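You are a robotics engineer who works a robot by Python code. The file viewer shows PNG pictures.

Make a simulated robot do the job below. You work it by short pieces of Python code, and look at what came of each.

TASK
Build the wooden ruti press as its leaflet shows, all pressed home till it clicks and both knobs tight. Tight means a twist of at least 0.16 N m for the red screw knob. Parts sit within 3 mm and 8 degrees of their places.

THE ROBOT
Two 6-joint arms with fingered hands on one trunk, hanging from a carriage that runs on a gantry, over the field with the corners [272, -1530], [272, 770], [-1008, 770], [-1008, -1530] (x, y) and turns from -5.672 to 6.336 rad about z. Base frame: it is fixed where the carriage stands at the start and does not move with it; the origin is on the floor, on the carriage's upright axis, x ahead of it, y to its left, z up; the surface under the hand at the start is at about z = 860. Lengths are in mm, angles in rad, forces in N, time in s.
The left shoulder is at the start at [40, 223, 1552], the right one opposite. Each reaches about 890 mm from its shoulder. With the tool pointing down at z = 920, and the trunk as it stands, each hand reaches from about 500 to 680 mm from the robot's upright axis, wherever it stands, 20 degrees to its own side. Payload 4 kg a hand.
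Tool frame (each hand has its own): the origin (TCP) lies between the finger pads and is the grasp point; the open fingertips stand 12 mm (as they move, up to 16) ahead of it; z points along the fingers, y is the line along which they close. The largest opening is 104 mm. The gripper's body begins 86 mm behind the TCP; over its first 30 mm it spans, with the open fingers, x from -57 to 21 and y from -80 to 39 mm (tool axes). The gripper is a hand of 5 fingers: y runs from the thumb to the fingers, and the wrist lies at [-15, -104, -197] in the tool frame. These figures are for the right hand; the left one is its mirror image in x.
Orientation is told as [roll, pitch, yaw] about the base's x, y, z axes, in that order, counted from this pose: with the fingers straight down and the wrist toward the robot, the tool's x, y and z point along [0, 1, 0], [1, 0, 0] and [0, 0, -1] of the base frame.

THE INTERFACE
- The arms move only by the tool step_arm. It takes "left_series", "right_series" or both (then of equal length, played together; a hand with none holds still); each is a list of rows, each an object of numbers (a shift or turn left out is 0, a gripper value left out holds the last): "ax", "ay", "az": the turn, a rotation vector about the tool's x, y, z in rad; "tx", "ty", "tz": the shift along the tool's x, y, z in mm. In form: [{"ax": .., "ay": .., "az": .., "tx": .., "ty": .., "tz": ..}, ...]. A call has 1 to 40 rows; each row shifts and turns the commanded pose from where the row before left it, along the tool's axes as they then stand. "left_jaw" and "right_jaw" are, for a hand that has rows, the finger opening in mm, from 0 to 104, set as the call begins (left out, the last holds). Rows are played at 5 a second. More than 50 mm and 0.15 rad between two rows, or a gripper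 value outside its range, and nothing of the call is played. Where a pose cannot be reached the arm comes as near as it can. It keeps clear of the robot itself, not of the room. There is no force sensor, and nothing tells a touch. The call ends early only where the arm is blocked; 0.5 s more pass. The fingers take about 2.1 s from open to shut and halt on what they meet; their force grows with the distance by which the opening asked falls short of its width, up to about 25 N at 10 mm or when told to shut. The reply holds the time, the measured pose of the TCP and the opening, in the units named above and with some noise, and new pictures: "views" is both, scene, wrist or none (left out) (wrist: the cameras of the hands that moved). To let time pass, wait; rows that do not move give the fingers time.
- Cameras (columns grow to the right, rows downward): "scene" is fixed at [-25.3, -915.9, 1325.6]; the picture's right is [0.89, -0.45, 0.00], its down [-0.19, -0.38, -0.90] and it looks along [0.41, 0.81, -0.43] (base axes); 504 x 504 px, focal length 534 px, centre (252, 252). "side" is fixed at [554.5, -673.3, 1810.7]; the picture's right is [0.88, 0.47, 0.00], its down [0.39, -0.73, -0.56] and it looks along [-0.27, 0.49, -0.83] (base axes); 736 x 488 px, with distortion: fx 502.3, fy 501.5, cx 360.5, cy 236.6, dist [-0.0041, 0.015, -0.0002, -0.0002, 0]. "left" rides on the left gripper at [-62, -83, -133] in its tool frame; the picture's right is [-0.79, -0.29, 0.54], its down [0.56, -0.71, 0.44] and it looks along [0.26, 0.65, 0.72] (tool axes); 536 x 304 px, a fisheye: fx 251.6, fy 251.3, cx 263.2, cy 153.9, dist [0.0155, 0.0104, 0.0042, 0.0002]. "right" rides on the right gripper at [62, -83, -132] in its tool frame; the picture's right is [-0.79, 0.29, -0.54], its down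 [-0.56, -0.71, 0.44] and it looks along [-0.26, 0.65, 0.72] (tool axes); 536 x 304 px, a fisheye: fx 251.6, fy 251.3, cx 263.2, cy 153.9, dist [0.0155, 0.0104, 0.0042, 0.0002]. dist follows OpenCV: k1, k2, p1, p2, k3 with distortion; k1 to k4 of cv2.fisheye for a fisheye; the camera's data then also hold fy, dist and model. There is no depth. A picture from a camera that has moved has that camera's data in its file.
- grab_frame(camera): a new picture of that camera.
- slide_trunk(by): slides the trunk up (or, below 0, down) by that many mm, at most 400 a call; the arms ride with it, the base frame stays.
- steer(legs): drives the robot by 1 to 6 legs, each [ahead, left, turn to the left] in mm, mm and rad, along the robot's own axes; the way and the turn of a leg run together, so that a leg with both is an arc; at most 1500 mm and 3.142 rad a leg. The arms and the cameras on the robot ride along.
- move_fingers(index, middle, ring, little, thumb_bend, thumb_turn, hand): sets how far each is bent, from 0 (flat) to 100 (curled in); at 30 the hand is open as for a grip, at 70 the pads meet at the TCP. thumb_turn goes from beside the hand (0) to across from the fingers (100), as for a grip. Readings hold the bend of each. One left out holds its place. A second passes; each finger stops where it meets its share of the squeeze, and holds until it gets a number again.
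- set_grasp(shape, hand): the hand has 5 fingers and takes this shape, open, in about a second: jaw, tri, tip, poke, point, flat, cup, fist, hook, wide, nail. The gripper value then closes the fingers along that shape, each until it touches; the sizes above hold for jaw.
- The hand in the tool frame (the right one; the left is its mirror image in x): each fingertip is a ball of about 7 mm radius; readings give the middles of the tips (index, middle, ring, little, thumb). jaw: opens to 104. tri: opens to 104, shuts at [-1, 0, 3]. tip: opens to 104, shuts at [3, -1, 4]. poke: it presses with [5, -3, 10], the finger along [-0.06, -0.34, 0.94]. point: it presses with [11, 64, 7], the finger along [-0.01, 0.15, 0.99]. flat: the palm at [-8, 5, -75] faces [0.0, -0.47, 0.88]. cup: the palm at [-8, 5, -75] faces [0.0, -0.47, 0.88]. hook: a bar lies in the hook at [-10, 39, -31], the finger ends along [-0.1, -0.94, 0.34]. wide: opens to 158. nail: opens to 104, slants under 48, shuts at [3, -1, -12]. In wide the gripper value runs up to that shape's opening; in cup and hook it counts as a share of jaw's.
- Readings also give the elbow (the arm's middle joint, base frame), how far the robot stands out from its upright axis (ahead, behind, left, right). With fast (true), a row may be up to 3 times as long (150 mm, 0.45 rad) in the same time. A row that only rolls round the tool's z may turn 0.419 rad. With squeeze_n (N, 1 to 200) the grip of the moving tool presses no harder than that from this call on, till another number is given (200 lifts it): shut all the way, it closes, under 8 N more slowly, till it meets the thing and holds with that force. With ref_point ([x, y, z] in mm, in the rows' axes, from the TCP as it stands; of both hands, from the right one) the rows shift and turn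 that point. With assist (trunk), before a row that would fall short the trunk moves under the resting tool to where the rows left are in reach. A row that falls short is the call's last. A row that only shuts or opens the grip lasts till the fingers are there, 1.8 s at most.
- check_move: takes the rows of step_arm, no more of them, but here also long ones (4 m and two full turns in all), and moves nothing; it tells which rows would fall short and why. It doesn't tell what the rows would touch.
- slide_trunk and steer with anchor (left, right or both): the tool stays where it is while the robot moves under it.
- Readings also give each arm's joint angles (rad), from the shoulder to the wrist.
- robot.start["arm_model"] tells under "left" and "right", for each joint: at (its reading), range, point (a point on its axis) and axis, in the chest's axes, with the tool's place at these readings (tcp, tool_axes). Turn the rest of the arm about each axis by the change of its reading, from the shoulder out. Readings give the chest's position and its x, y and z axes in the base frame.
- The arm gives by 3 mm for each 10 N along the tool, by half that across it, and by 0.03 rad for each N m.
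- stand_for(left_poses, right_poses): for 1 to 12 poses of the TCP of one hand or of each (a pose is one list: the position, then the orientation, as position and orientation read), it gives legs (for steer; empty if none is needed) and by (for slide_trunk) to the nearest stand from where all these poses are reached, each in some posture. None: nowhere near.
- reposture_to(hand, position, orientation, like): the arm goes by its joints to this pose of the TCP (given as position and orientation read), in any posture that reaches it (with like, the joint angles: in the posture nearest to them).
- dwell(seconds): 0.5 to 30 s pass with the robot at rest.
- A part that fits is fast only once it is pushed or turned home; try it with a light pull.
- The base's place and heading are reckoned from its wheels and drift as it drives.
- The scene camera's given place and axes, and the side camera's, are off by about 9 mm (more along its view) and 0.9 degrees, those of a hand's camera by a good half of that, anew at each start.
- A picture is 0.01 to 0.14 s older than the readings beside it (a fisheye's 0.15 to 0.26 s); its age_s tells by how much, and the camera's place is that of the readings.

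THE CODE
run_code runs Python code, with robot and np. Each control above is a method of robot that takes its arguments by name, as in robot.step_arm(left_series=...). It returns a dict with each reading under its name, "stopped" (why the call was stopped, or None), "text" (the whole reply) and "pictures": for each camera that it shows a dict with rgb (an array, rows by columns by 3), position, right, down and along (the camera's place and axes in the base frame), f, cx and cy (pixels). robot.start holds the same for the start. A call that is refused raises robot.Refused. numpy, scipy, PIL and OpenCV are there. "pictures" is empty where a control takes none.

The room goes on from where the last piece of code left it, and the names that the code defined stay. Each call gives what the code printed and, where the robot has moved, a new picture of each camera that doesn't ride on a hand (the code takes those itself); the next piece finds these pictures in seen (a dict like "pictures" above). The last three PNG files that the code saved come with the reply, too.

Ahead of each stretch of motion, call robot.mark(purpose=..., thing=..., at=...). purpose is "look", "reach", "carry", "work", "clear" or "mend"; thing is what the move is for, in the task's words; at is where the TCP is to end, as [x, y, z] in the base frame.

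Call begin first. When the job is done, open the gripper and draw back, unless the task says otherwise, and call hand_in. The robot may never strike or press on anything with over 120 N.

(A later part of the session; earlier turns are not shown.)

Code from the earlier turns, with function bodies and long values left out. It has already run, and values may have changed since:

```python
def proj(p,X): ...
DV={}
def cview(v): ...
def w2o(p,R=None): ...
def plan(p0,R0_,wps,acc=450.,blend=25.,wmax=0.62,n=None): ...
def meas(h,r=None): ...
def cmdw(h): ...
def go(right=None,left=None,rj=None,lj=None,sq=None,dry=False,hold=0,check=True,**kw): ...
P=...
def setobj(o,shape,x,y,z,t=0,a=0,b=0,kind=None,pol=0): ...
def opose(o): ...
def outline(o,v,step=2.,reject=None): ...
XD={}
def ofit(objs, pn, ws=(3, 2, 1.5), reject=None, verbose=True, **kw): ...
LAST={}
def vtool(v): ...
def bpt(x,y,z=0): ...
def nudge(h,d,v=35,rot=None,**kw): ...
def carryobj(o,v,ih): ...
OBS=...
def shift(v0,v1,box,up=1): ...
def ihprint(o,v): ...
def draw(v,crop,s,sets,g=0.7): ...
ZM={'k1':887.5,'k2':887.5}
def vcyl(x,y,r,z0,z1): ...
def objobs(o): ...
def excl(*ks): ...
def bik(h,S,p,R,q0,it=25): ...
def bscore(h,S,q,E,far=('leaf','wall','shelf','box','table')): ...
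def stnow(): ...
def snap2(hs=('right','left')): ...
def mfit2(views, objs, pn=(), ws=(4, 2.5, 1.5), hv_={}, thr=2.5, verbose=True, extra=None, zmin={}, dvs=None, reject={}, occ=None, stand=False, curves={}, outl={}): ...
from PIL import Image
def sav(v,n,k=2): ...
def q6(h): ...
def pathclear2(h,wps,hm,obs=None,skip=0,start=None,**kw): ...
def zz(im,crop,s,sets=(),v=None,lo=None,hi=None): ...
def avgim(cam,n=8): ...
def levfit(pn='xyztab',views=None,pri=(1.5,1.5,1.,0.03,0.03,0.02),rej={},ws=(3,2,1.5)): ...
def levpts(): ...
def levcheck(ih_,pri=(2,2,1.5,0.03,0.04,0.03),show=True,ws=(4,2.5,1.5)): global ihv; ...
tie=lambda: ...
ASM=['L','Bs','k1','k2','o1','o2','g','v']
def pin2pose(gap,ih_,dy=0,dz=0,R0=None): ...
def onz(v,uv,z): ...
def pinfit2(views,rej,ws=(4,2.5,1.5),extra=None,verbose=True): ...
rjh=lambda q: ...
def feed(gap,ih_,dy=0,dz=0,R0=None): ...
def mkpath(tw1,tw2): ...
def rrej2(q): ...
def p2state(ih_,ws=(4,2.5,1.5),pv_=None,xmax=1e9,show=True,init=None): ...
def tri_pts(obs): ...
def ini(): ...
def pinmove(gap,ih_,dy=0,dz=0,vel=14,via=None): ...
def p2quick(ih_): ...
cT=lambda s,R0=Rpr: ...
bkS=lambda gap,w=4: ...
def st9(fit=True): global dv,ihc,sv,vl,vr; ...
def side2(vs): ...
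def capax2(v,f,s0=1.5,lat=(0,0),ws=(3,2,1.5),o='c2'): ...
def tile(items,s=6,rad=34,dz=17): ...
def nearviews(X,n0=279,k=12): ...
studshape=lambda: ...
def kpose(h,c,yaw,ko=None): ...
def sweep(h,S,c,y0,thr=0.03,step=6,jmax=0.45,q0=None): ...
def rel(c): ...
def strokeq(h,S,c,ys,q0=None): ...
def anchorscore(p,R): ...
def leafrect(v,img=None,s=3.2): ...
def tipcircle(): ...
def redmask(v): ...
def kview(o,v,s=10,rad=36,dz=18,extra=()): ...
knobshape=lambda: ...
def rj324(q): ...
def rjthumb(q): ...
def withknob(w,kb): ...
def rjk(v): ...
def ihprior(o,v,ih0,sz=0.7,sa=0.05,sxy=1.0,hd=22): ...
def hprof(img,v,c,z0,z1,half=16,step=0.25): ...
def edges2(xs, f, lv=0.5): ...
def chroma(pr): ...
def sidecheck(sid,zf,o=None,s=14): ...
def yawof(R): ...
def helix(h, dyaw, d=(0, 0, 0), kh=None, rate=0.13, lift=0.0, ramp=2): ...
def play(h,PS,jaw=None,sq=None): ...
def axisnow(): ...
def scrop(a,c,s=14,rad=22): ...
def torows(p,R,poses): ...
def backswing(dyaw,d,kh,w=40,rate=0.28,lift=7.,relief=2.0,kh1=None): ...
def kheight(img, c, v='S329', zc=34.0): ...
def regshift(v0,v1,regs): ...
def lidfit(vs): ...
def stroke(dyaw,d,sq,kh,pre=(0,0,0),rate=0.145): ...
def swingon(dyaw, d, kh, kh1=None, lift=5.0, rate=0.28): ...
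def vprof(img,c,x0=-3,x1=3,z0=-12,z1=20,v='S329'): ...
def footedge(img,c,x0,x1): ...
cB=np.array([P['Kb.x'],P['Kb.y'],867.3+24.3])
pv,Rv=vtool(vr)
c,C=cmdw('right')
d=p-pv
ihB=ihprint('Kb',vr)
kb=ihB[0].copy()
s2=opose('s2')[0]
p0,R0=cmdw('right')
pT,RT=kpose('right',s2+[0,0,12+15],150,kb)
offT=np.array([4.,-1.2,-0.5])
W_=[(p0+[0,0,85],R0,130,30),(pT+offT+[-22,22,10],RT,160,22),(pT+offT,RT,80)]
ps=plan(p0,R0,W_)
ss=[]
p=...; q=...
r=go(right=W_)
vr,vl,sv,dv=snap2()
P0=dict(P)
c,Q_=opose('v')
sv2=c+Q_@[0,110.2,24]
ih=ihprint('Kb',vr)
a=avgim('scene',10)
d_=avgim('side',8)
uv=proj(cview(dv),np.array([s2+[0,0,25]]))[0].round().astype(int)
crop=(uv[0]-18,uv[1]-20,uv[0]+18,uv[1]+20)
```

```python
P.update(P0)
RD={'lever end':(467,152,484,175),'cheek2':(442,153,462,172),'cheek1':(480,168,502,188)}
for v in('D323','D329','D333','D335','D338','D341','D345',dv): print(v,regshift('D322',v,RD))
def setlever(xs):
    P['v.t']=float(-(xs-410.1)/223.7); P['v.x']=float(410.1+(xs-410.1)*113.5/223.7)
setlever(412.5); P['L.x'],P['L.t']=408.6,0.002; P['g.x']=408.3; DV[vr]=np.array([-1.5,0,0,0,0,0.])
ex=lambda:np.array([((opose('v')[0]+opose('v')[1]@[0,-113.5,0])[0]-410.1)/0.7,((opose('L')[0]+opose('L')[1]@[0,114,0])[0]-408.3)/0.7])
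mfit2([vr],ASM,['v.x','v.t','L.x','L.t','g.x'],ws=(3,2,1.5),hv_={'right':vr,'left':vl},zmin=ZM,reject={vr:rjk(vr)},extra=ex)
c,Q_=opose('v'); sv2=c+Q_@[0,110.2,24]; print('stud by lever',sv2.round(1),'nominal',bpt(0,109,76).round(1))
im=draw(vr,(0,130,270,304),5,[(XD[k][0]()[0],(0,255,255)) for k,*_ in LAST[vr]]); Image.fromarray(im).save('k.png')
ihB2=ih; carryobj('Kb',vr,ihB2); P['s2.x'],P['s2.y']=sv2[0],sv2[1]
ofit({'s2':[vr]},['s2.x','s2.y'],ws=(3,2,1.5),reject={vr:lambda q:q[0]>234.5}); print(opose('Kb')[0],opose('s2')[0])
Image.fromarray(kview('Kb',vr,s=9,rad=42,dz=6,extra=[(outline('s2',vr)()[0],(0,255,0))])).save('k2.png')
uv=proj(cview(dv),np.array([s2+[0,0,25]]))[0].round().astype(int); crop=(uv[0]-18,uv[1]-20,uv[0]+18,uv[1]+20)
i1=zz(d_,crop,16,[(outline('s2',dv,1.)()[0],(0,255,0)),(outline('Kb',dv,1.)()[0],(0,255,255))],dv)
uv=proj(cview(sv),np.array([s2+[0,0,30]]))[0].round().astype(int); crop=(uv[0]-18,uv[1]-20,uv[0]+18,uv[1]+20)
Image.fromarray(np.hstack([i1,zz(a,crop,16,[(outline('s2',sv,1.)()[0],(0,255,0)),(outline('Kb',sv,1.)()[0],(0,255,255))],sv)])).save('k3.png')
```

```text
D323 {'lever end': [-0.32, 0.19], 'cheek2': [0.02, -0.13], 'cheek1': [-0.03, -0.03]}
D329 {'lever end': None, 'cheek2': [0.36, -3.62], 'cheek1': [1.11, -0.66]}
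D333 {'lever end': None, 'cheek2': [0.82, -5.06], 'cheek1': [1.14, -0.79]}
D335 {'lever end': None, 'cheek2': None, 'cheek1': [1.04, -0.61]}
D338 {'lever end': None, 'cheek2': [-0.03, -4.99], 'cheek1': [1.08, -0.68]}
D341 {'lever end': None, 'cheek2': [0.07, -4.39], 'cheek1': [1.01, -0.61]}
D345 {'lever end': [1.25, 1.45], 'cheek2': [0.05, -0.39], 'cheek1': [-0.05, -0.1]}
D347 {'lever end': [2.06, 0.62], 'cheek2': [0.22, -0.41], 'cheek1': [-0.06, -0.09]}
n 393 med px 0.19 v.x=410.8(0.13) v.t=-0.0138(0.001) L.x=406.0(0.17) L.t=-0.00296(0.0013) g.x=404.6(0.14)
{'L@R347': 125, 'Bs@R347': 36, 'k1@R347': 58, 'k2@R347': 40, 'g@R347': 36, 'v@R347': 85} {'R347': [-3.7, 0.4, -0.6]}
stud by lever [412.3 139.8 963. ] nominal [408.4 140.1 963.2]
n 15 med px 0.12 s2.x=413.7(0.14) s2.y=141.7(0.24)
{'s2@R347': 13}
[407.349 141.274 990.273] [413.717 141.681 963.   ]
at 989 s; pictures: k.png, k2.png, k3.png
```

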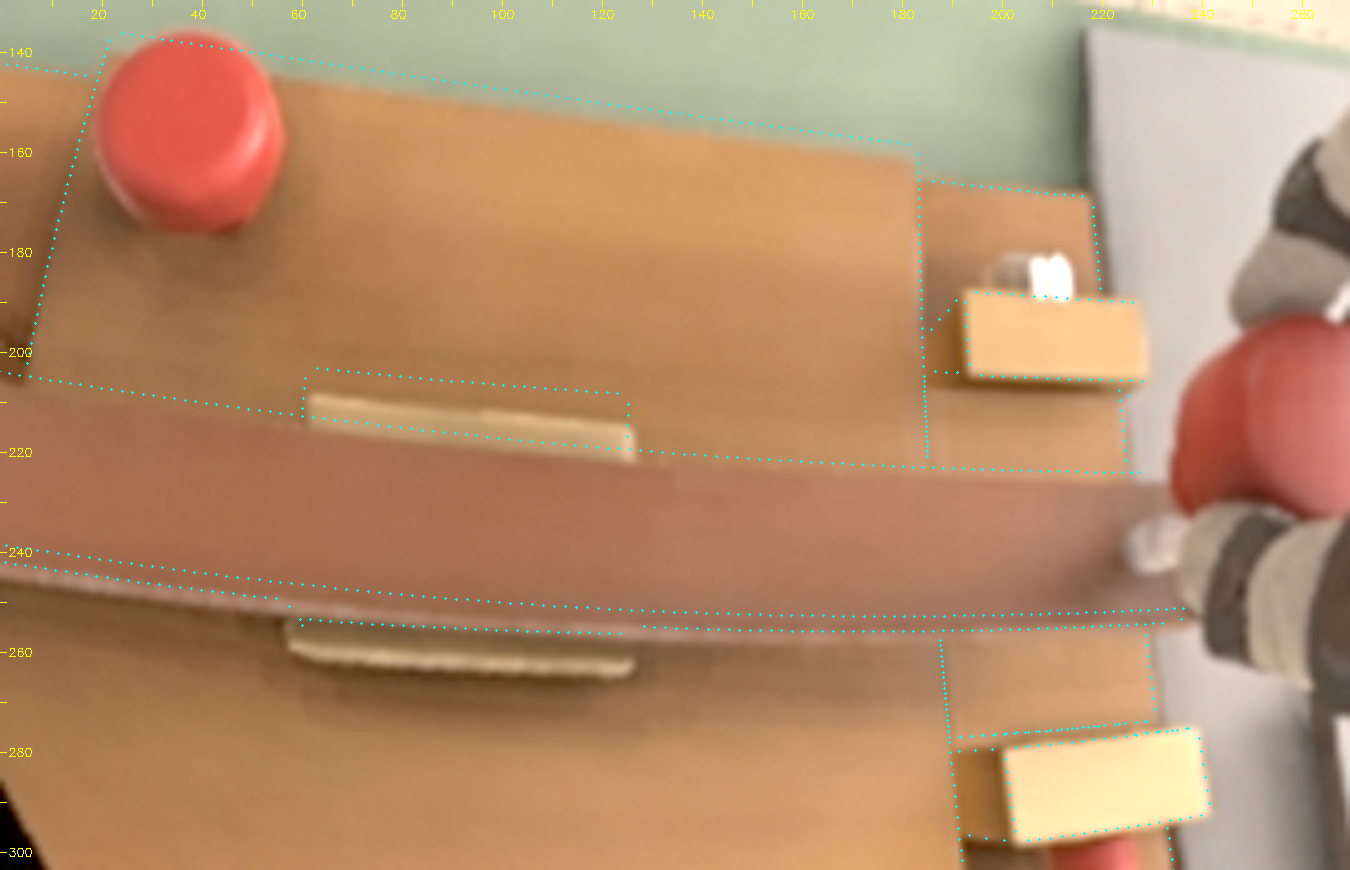

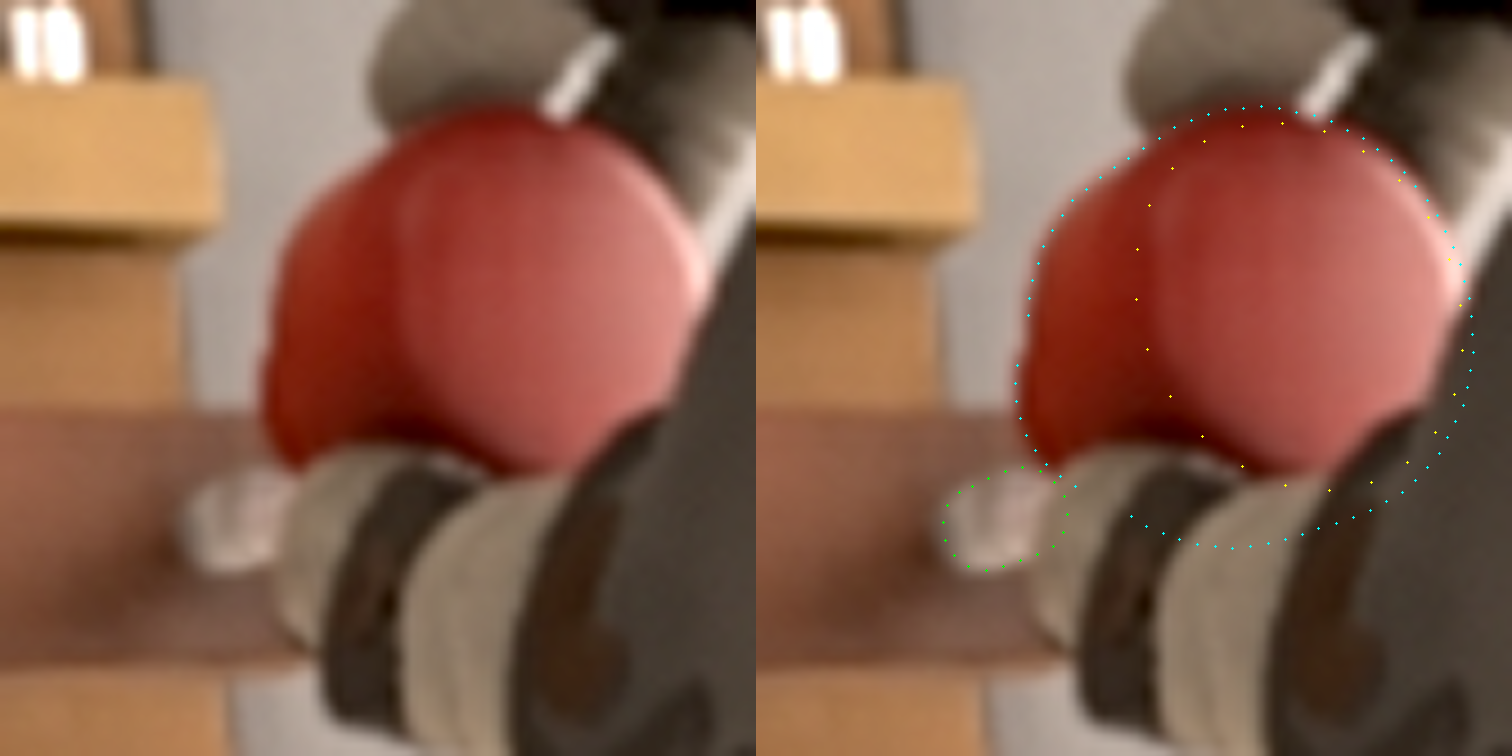

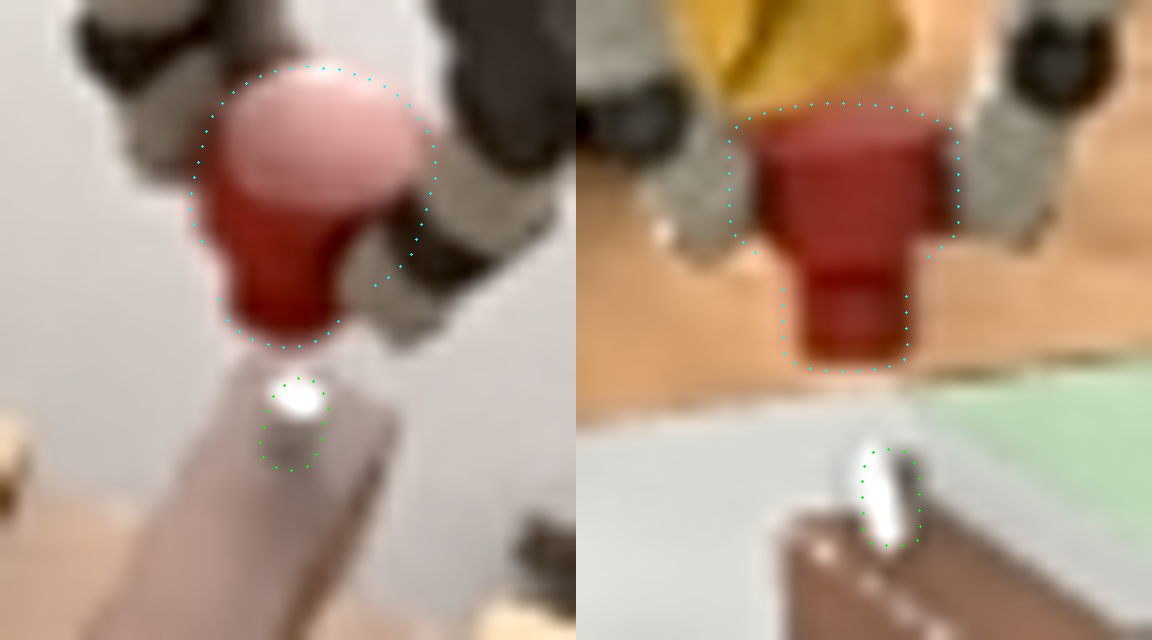

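```python
P['L.x'],P['L.t'],P['g.x']=408.6,0.002,408.3; setlever(413.5)
m0=meas('right'); target_xy=m0[0][:2]+[5.6,0.3]; vHov=vr; s2=opose('s2')[0]; aH=a; dH=d_
c,C=cmdw('right'); r=go(right=[(c+[5.8,0.6,-6],C,30,3),(c+[5.8,0.8,-13],C,25)]); m1=meas('right'); print('xy left',target_xy-m1[0][:2],'dz',m1[0][2]-m0[0][2])
vr,vl,sv,dv=snap2(); DV[vr]=DV[vHov].copy(); carryobj('Kb',vr,ihB2); print(opose('Kb')[0])
def both(o,sid,s=16):
    a=avgim('scene',10); d_=avgim('side',8); c=opose(sid)[0]; ims=[]
    for im,v in((d_,dv),(a,sv)):
        uv=proj(cview(v),np.array([c+[0,0,22]]))[0].round().astype(int); crop=(uv[0]-16,uv[1]-17,uv[0]+16,uv[1]+17)
        ims.append(np.hstack([zz(im,crop,s),zz(im,crop,s,[(outline(sid,v,1.)()[0],(0,255,0)),(outline(o,v,1.)()[0],(0,255,255))],v)]))
    Image.fromarray(np.vstack(ims)).save('k3.png'); return a,d_
a,d_=both('Kb','s2')
for nm,im,z0,z1 in(('stud',aH,8,11),('stem hover',aH,30,35),('stem now',a,17,22)):
    xs,pr,u=hprof(im,sv,s2,z0,z1); print(nm,np.round(pr[12:117:4,1]).astype(int))
print(u)
```

```text
r t=989.7 pos [ 414.2  139.9 1004.4] err [-3.1  2.9 -0. ] roterr [-0.13  0.34  0.36] w 23.2 chest 1579
xy left [ 0.1   -0.102] dz -14.200000000000045
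[410.753 142.557 977.396]
stud [137 137 136 136 134 128 127 128 141 192 243 234 174 110  76  60  63  83 102 118 128 126 127 127 128 129 130]
stem hover [82 58 37 23 23 22 23 25 26 27 26 24 22 21 21 23 37 56 76 86 92 94 92 93 93 94 95]
stem now [123 126 130 139 135 106  69  38  26  17  19  21  22  22  23  23  23  22  20  16  26  40  71 108 139 147 138]
[ 0.918 -0.396  0.   ]
at 990 s; pictures: scene, side, k3.png
```

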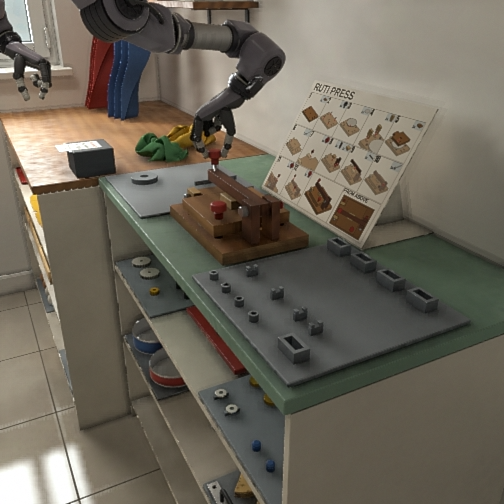

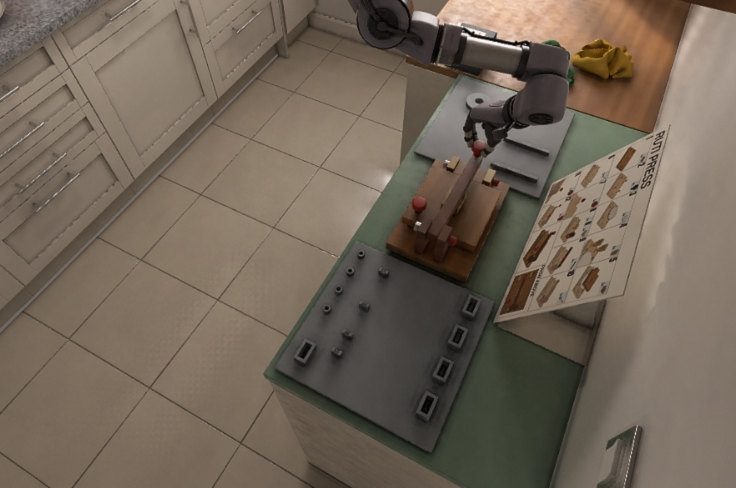

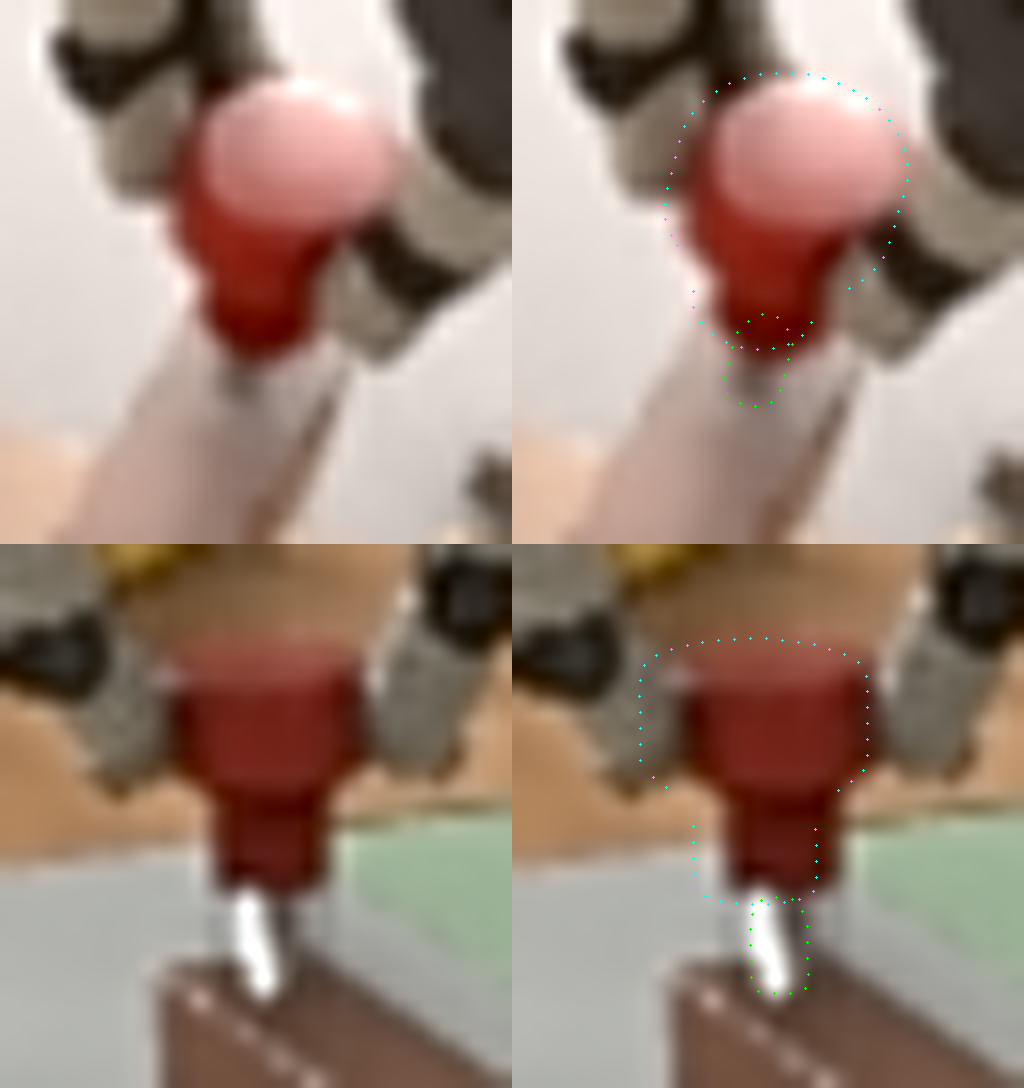

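```python
r=nudge('right',[-0.5,0,-10.3],v=12); print(r['right_fingertips'],tipcircle())
vr,vl,sv,dv=snap2(); DV[vr]=DV[vHov].copy(); carryobj('Kb',vr,ihB2); print(opose('Kb')[0])
a,d_=both('Kb','s2'); aB0=a; dB0=d_; vB0=vr
d=s2-cview(sv)['position']; tn2=-d[2]/np.hypot(d[0],d[1]); print('tan',tn2,'foot at gap 0',-8.4*tn2,'foot',footedge(a,s2,2,5),footedge(a,s2,-2,2))
xs,pr,u=hprof(a,sv,s2,10,15); print(np.round(pr[12:117:4,1]).astype(int))
```

```text
r t=990.9 pos [412.8 139.4 995.1] err [-4.   2.4  1. ] roterr [-0.19  0.24  0.36] w 23.2 chest 1579
[[7.4, 17.3, 4.2], [-9.6, 18.1, 3.1], [-26.8, -5.2, -65.5], [-43.5, -7.2, -70.9], [-1.3, -21.1, 3.3]] (array([-2. , -0.8]), np.float64(20.3))
[410.392 141.554 966.926]
tan 0.30636966042332736 foot at gap 0 -2.57350514755595 foot 2.3 2.83
[137 139 140 144 129  97  60  33  21  14  17  18  18  18  17  16  15  14  10   9  22  41  77 113 141 143 134]
at 991 s; pictures: scene, side, k3.png
```

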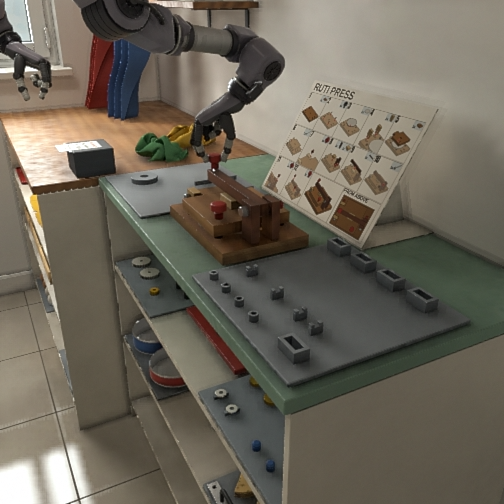

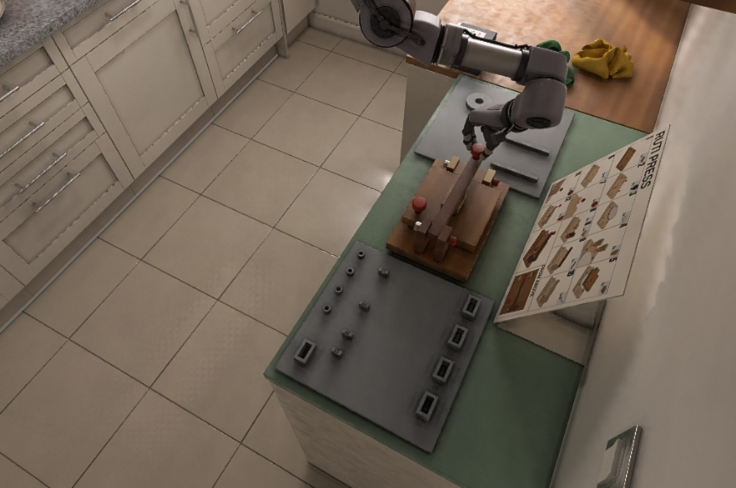

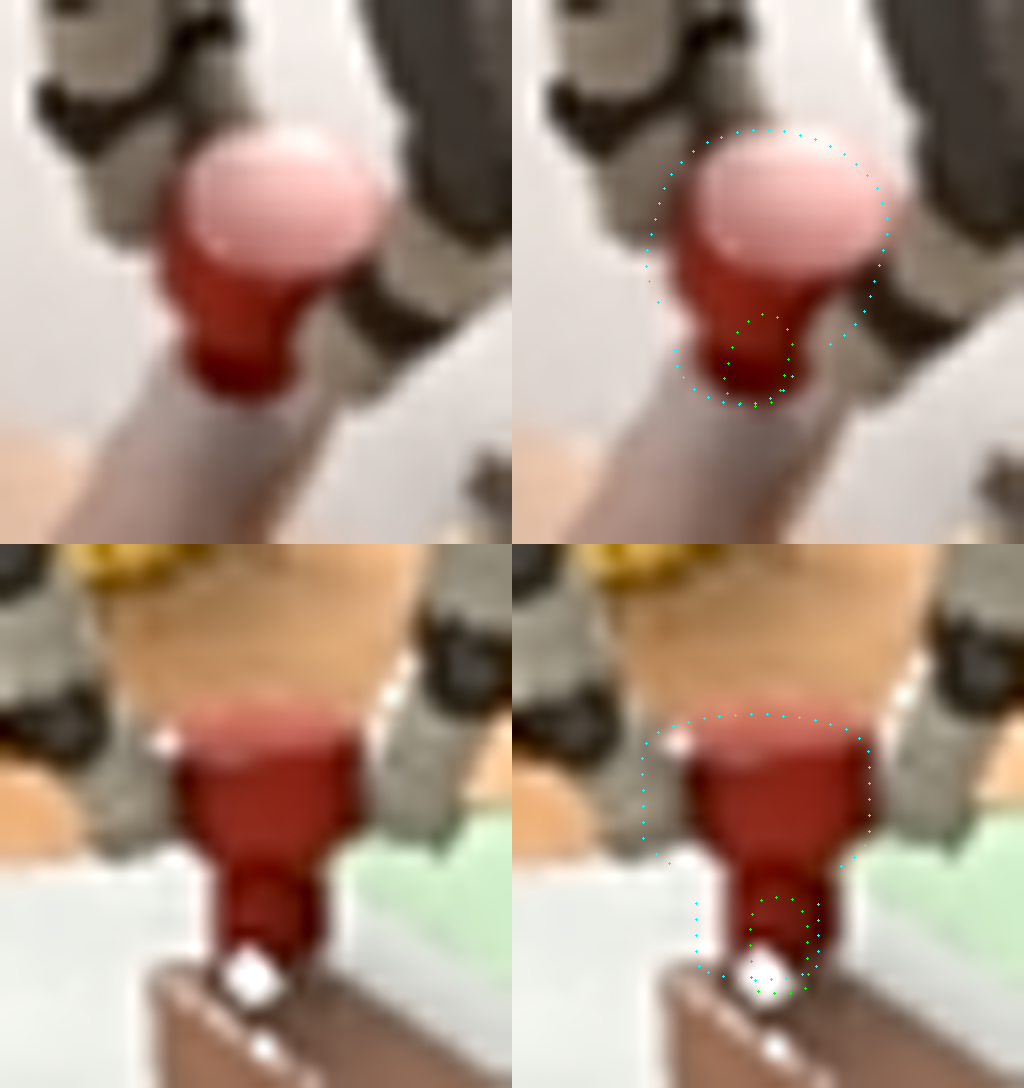

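```python
kh=np.array([-2.6,-0.8,3.7]); axisnow()
c,C=cmdw('right'); cc=c+C@kh
for zz_ in(0,6):
    s,jm,Qs_=strokeq('right',np.array([stnow()]),cc+[-5,0,zz_],np.arange(180,-151,-10)); print(Qs_[[0,1,2,-3,-2,-1],0].round(2)[:,3:].tolist())
robot.mark(purpose='work',thing='red screw knob',at=w2o(c+[-5,0,-5],C)[0].round().tolist())
r=play('right',helix('right',-291,(-4.3,0.3,-1.8),kh,rate=0.145)); axisnow()
vr,vl,sv,dv=snap2(); sav(vr,'h.png')
def levfit(v,x0):
    setlever(x0); DV[v]=np.array([-2.,0,0,0,0,0.])
    mfit2([v],ASM,['v.x','v.t','L.x','L.t','g.x'],ws=(4,3,2,1.5),hv_={'right':v,'left':vl},zmin=ZM,reject={v:rjk(v)},extra=ex)
    c,Q_=opose('v'); s_=c+Q_@[0,110.2,24]; print('stud by lever',s_.round(1),'nominal',bpt(0,109,76).round(1))
    Image.fromarray(draw(v,(0,0,400,304),3,[(XD[k][0]()[0],(0,255,255)) for k,*_ in LAST[v]])).save('k.png'); return s_
s_=levfit(vr,408.6)
a=avgim('scene',10); Image.fromarray(np.hstack([scrop(aB0,s2),scrop(a,s2)])).save('k3.png')
```

```text
yaw 150 axis meas [414.8 141.2 991.4] cmd [418.8 138.8 990.4] tips [[7.4, 17.3, 4.2], [-9.6, 18.1, 3.1], [-1.3, -21.1, 3.3]] q [ 0.47  0.28  0.92  0.72 -1.86 -2.29]
[[0.36, -1.93, -2.8], [0.49, -1.92, -2.64], [0.61, -1.89, -2.47], [-0.24, -1.89, 2.71], [-0.13, -1.91, 2.86], [-0.01, -1.93, 2.98]]
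[[0.37, -1.96, -2.79], [0.5, -1.94, -2.62], [0.62, -1.92, -2.45], [-0.24, -1.92, 2.7], [-0.13, -1.94, 2.86], [-0.01, -1.96, 2.98]]
r t=998.7 pos [411.7 140.1 994.5] err [-3.8  3.5  2.2] roterr [-0.2   0.06  0.65] w 22.8 chest 1579
yaw -140 axis meas [410.7 142.6 990.8] cmd [414.5 139.1 988.6] tips [[7.7, 16.4, 3.3], [-9.6, 18.1, 3.1], [-1.3, -21.1, 3.3]] q [ 0.5   0.04  0.79 -0.13 -1.93  2.88]
n 1068 med px 0.23 v.x=409.1(0.067) v.t=0.00489(0.00066) L.x=409.7(0.052) L.t=-0.003(0.0008) g.x=407.8(0.11)
{'L@R350': 333, 'Bs@R350': 324, 'k1@R350': 65, 'o1@R350': 37, 'o2@R350': 75, 'g@R350': 34, 'v@R350': 187} {'R350': [-2.3, -0.8, -0.2]}
stud by lever [408.5 139.8 963. ] nominal [408.4 140.1 963.2]
at 999 s; pictures: scene, side, h.png, k.png, k3.png
```

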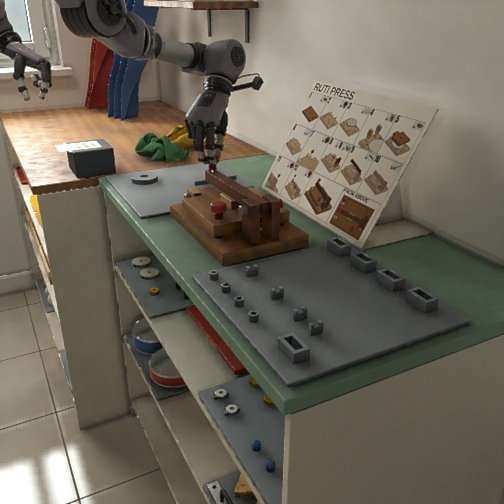

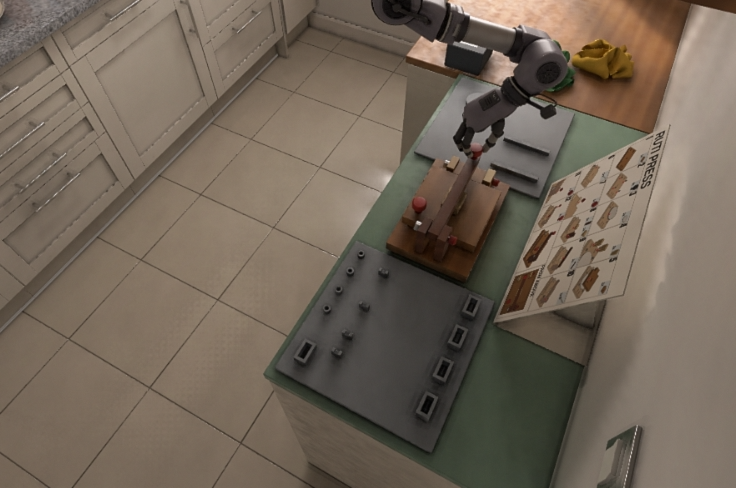

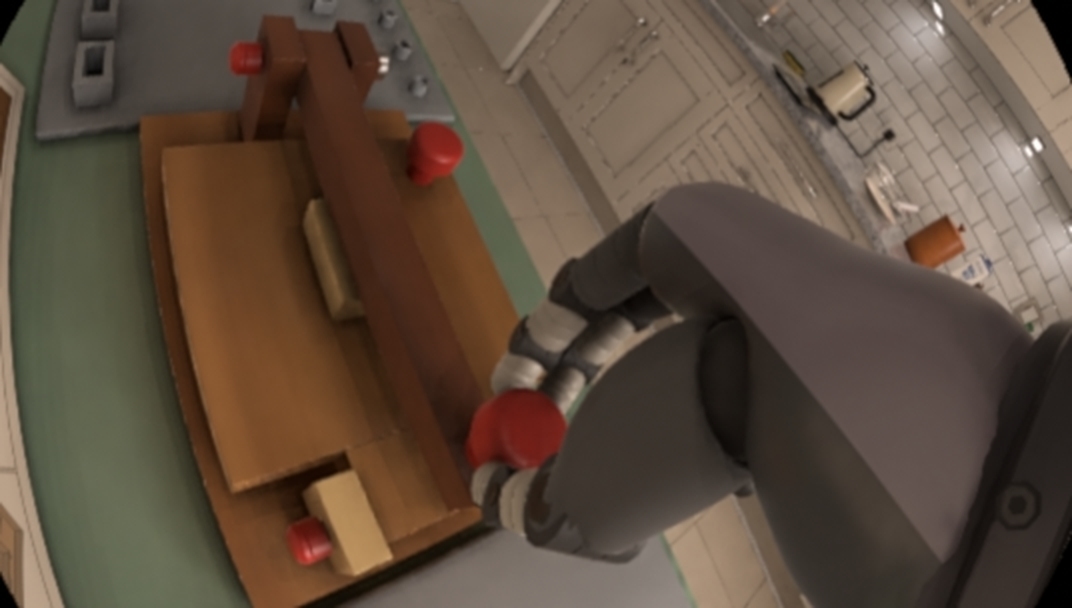

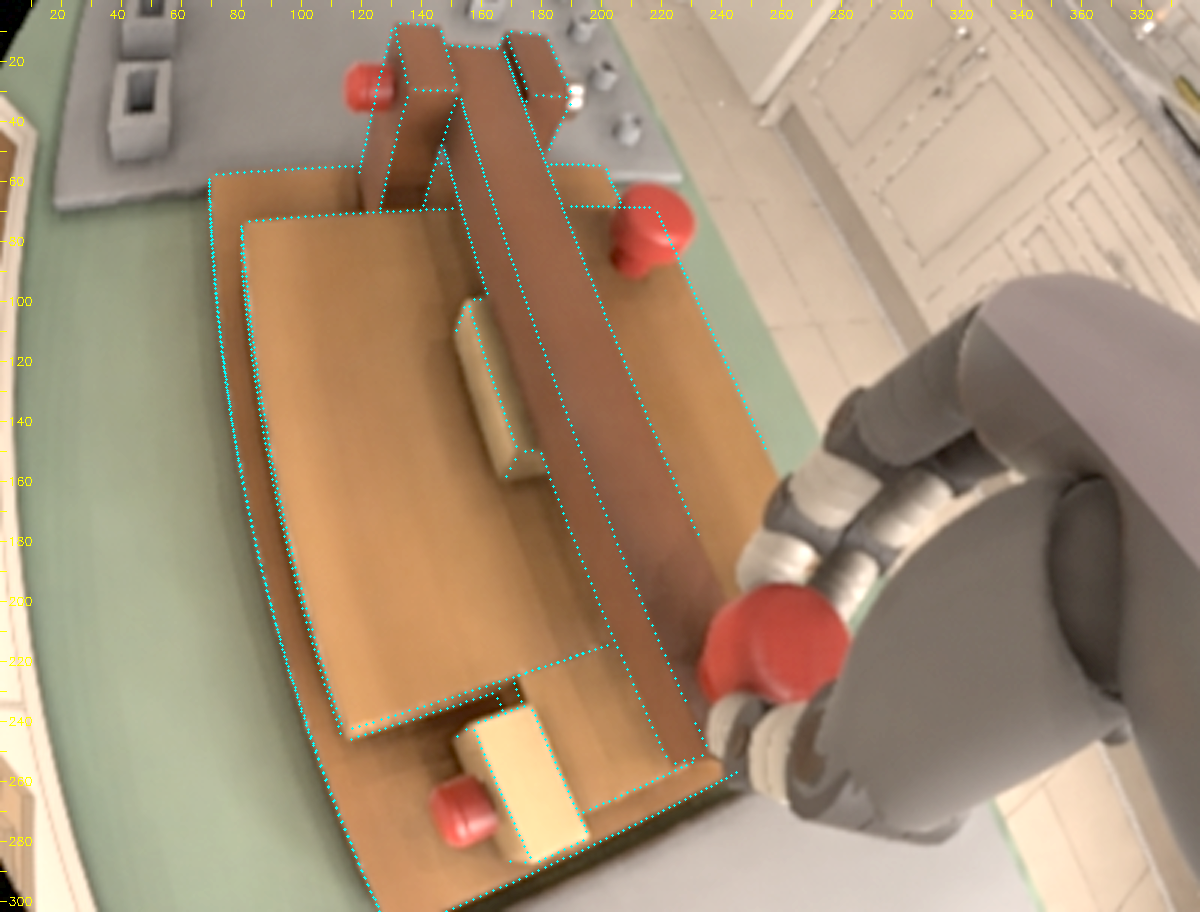

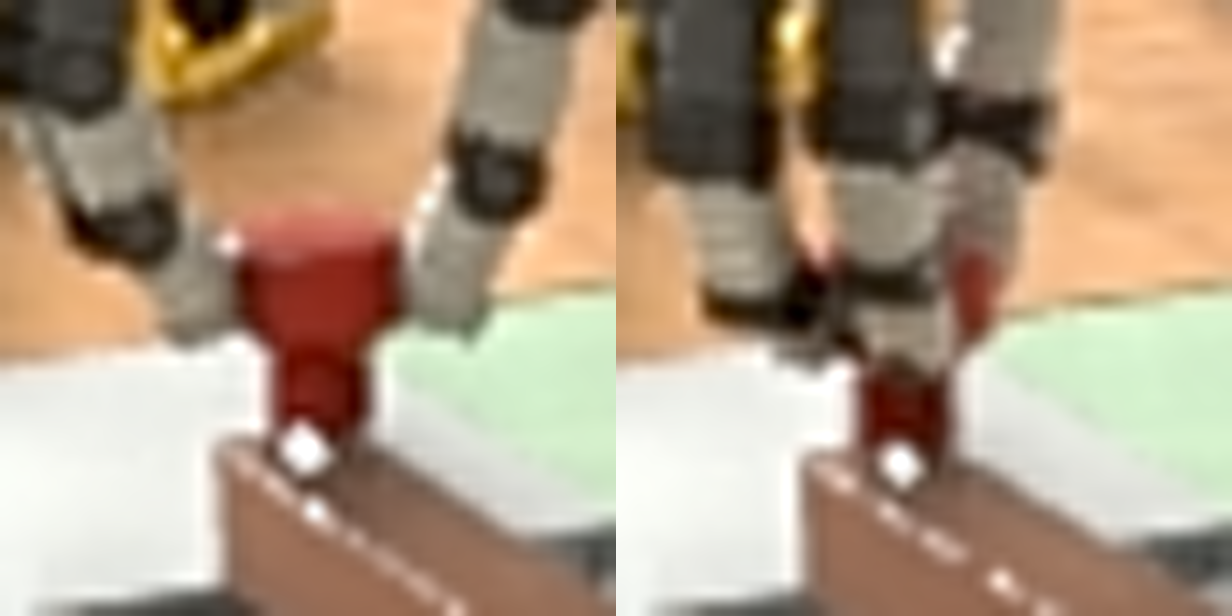

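```python
P['L.x'],P['L.t']=408.8,0.002
s2=np.array([408.5,140.3,963.]); OBS['stud3']=vcyl(s2[0],s2[1],4,963,975); OBS['lever']=objobs('v')
kh1=np.array([-1.7,0.1,3.7])
PS=backswing(306,(-1.0,-0.5,0.7),kh,relief=1.6,lift=4.,kh1=kh1); kh=kh1
robot.mark(purpose='reach',thing='red screw knob',at=w2o(*PS[-1])[0].round().tolist())
r=play('right',PS,jaw=41); axisnow()
def lookB(z):
    global vr,vl,sv,dv
    vr,vl,sv,dv=snap2(); a=avgim('scene',10)
    DV[vr]=np.array([-2.5,0,0,0,0,0.]); mfit2([vr],['Bs','k1','k2','L'],[],ws=(4,2.5,1.5),hv_={'right':vr,'left':vl},zmin=ZM,occ=ASM,reject={vr:rjk(vr)},verbose=False)
    pv,Rv=vtool(vr); c=pv+Rv@[kh[0],kh[1],27]; setobj('Kb',knobshape,c[0],c[1],z)
    ofit({'Kb':[vr]},['Kb.x','Kb.y'],ws=(6,4,2,1.5),reject={vr:lambda q:q[0]>284-(q[1]-200)*0.42},verbose=False); ih=ihprint('Kb',vr)
    print('DV',DV[vr][:3].round(1),'foot',footedge(a,s2,1.5,4.5),footedge(a,s2,-2,2)); return a,ih
aB1,ih=lookB(967.2)
Image.fromarray(np.hstack([scrop(aB0,s2),scrop(aB1,s2)])).save('k3.png'); Image.fromarray(kview('Kb',vr,s=8,rad=42,dz=14)).save('k2.png')
```

```text
25 rows; clear (18.4, 'lever', -141)
r t=1005.2 pos [409.2 138.8 993.7] err [-3.9  1.8  0.7] roterr [0.05 0.4  0.49] w 41.4 chest 1579
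yaw 165 axis meas [409.5 140.4 990. ] cmd [413.5 138.6 989.3] tips [[7.4, 28.4, 4.0], [-9.8, 26.7, 3.9], [0.0, -27.7, 2.9]] q [ 0.52  0.22  0.84  0.55 -1.92 -2.55]
in hand [-2.2  0.1 28.2] pose [407.4 140.6 967.2] [0. 0. 0.]
DV [-2.  -2.   1.1] foot -7.3 3.31
at 1005 s; pictures: scene, side, k3.png, k2.png
```

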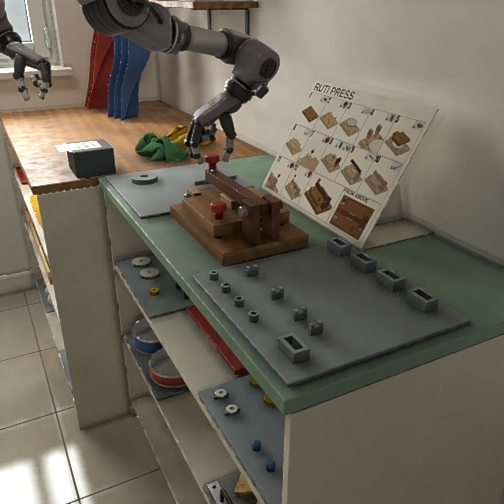

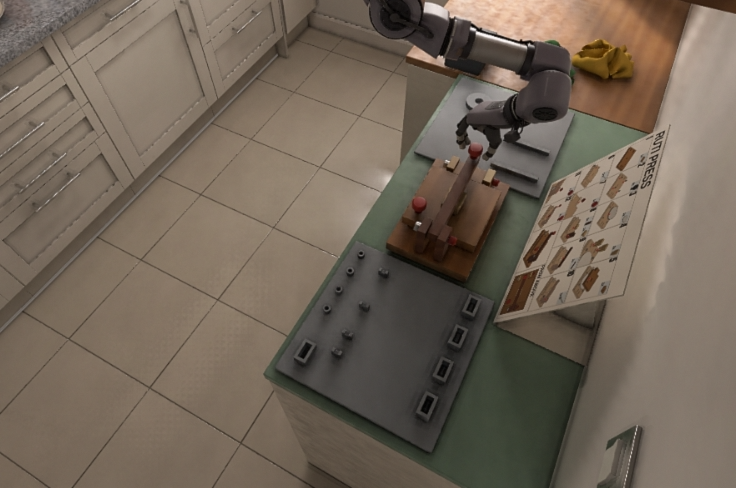

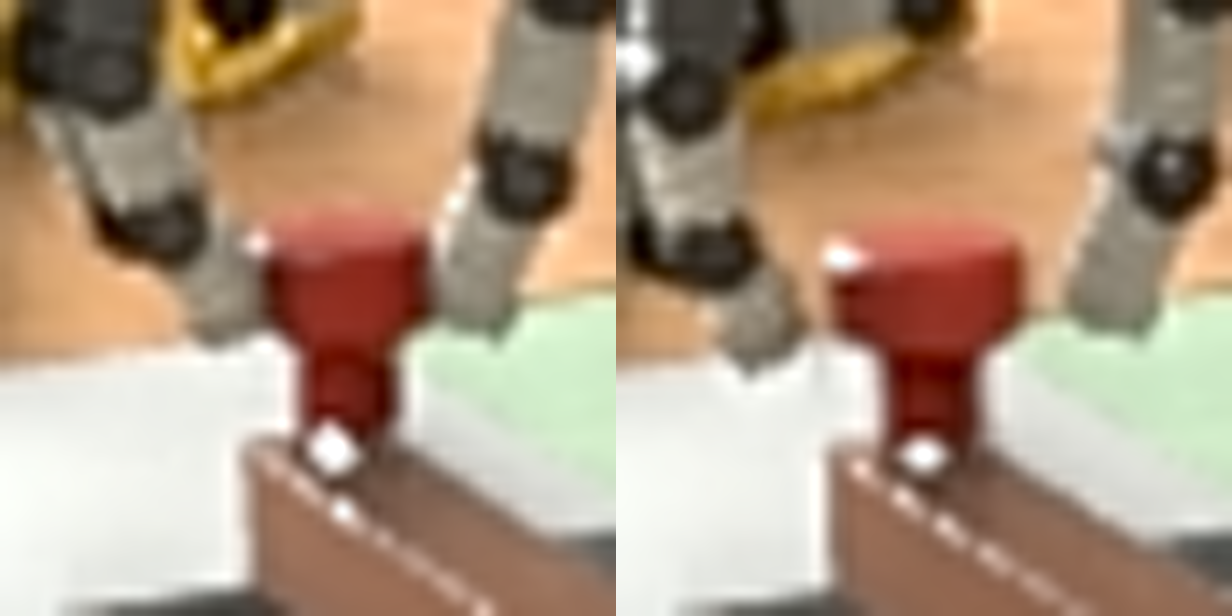

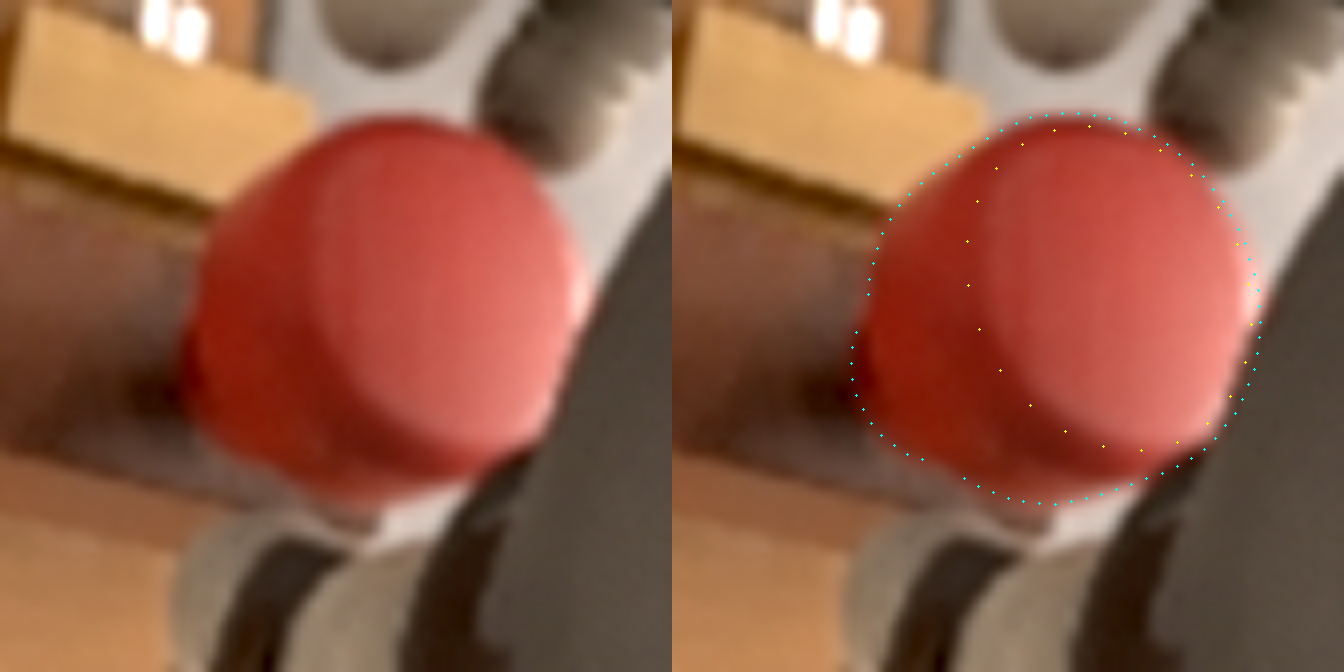

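```python
BV=[]
def cycle(z,sq=13,d=(0.8,0.4,-1.4),back=(-0.8,-0.4,0.35)):
    global vr,vl,sv,dv
    r=stroke(-306,d,sq,kh,rate=0.1485); print(r['right_joint angles'])
    vr,vl,sv,dv=snap2(); BV.append(vr); print('thumb',shift('R350',vr,(242,234,268,260))[:2],'index',shift('R350',vr,(255,165,280,188))[:2])
    PS=backswing(306,back,kh,relief=0.8,lift=4.)
    robot.mark(purpose='reach',thing='red screw knob',at=w2o(*PS[-1])[0].round().tolist())
    r=play('right',PS,jaw=41); axisnow(); return lookB(z)
aB2,ih=cycle(966.1)
if np.linalg.norm(ih[0][:2]-kh[:2])<2.2 and 25.5<ih[0][2]<29.5: aB3,ih=cycle(965.0)
else: aB3=aB2
Image.fromarray(np.hstack([scrop(x,s2,s=12) for x in(aB1,aB2,aB3)])).save('k3.png'); Image.fromarray(kview('Kb',vr,s=8,rad=42,dz=14)).save('k2.png')
```

```text
r t=1014.5 pos [410.8 139.6 994. ] err [-4.6  1.8  2.4] roterr [-0.47  0.58  0.36] w 22.0 chest 1579
yaw -141 axis meas [409.6 140.8 990.3] cmd [414.3 139.  987.9] tips [[7.1, 17.0, 3.8], [-9.7, 18.8, 3.8], [-0.2, -19.9, 2.8]] q [ 0.52  0.04  0.78 -0.13 -1.93  2.88]
[0.515, 0.044, 0.0, 0.775, -0.126, -1.927, 2.88]
thumb [-0.23 -0.87] index [ 0.11 -0.77]
25 rows; clear (17.3, 'lever', -141)
r t=1021.0 pos [408.5 139.9 995.3] err [-4.6  2.9  3.3] roterr [-0.11  0.5   0.55] w 41.6 chest 1579
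yaw 166 axis meas [408.8 141.5 991.6] cmd [413.5 138.6 988.3] tips [[7.6, 28.5, 3.1], [-9.0, 27.3, 4.2], [0.4, -28.8, 2.4]] q [ 0.52  0.22  0.84  0.55 -1.92 -2.54]
in hand [-2.   0.1 29.2] pose [407.5 140.8 966.1] [0. 0. 0.]
DV [-2.8 -1.1  0. ] foot 1.67 3.12
r t=1030.3 pos [412.1 140.9 994.4] err [-3.3  3.1  3.8] roterr [-0.18  0.22  0.42] w 22.8 chest 1579
yaw -141 axis meas [411.  142.1 990.7] cmd [414.3 139.  986.9] tips [[7.4, 16.5, 3.8], [-10.2, 17.9, 3.6], [-0.5, -20.4, 2.2]] q [ 0.51  0.04  0.79 -0.13 -1.93  2.88]
[0.51, 0.044, 0.0, 0.787, -0.126, -1.927, 2.878]
thumb [-1.27 -1.5 ] index [ 0.16 -1.03]
25 rows; clear (16.2, 'lever', -141)
r t=1036.7 pos [409.7 141.2 997. ] err [-3.4  4.2  6.1] roterr [-0.03  0.13  0.26] w 41.4 chest 1579
yaw 165 axis meas [410.1 142.8 993.3] cmd [413.5 138.6 987.2] tips [[7.3, 27.1, 4.1], [-9.8, 27.0, 4.1], [0.4, -27.6, 3.5]] q [ 0.51  0.22  0.86  0.56 -1.93 -2.53]
in hand [-1.8 -0.5 31.2] pose [408.2 140.8 965. ] [0. 0. 0.]
DV [-3.  -3.3  0.7] foot -7.29 -6.72
at 1037 s; pictures: scene, side, k3.png, k2.png
```

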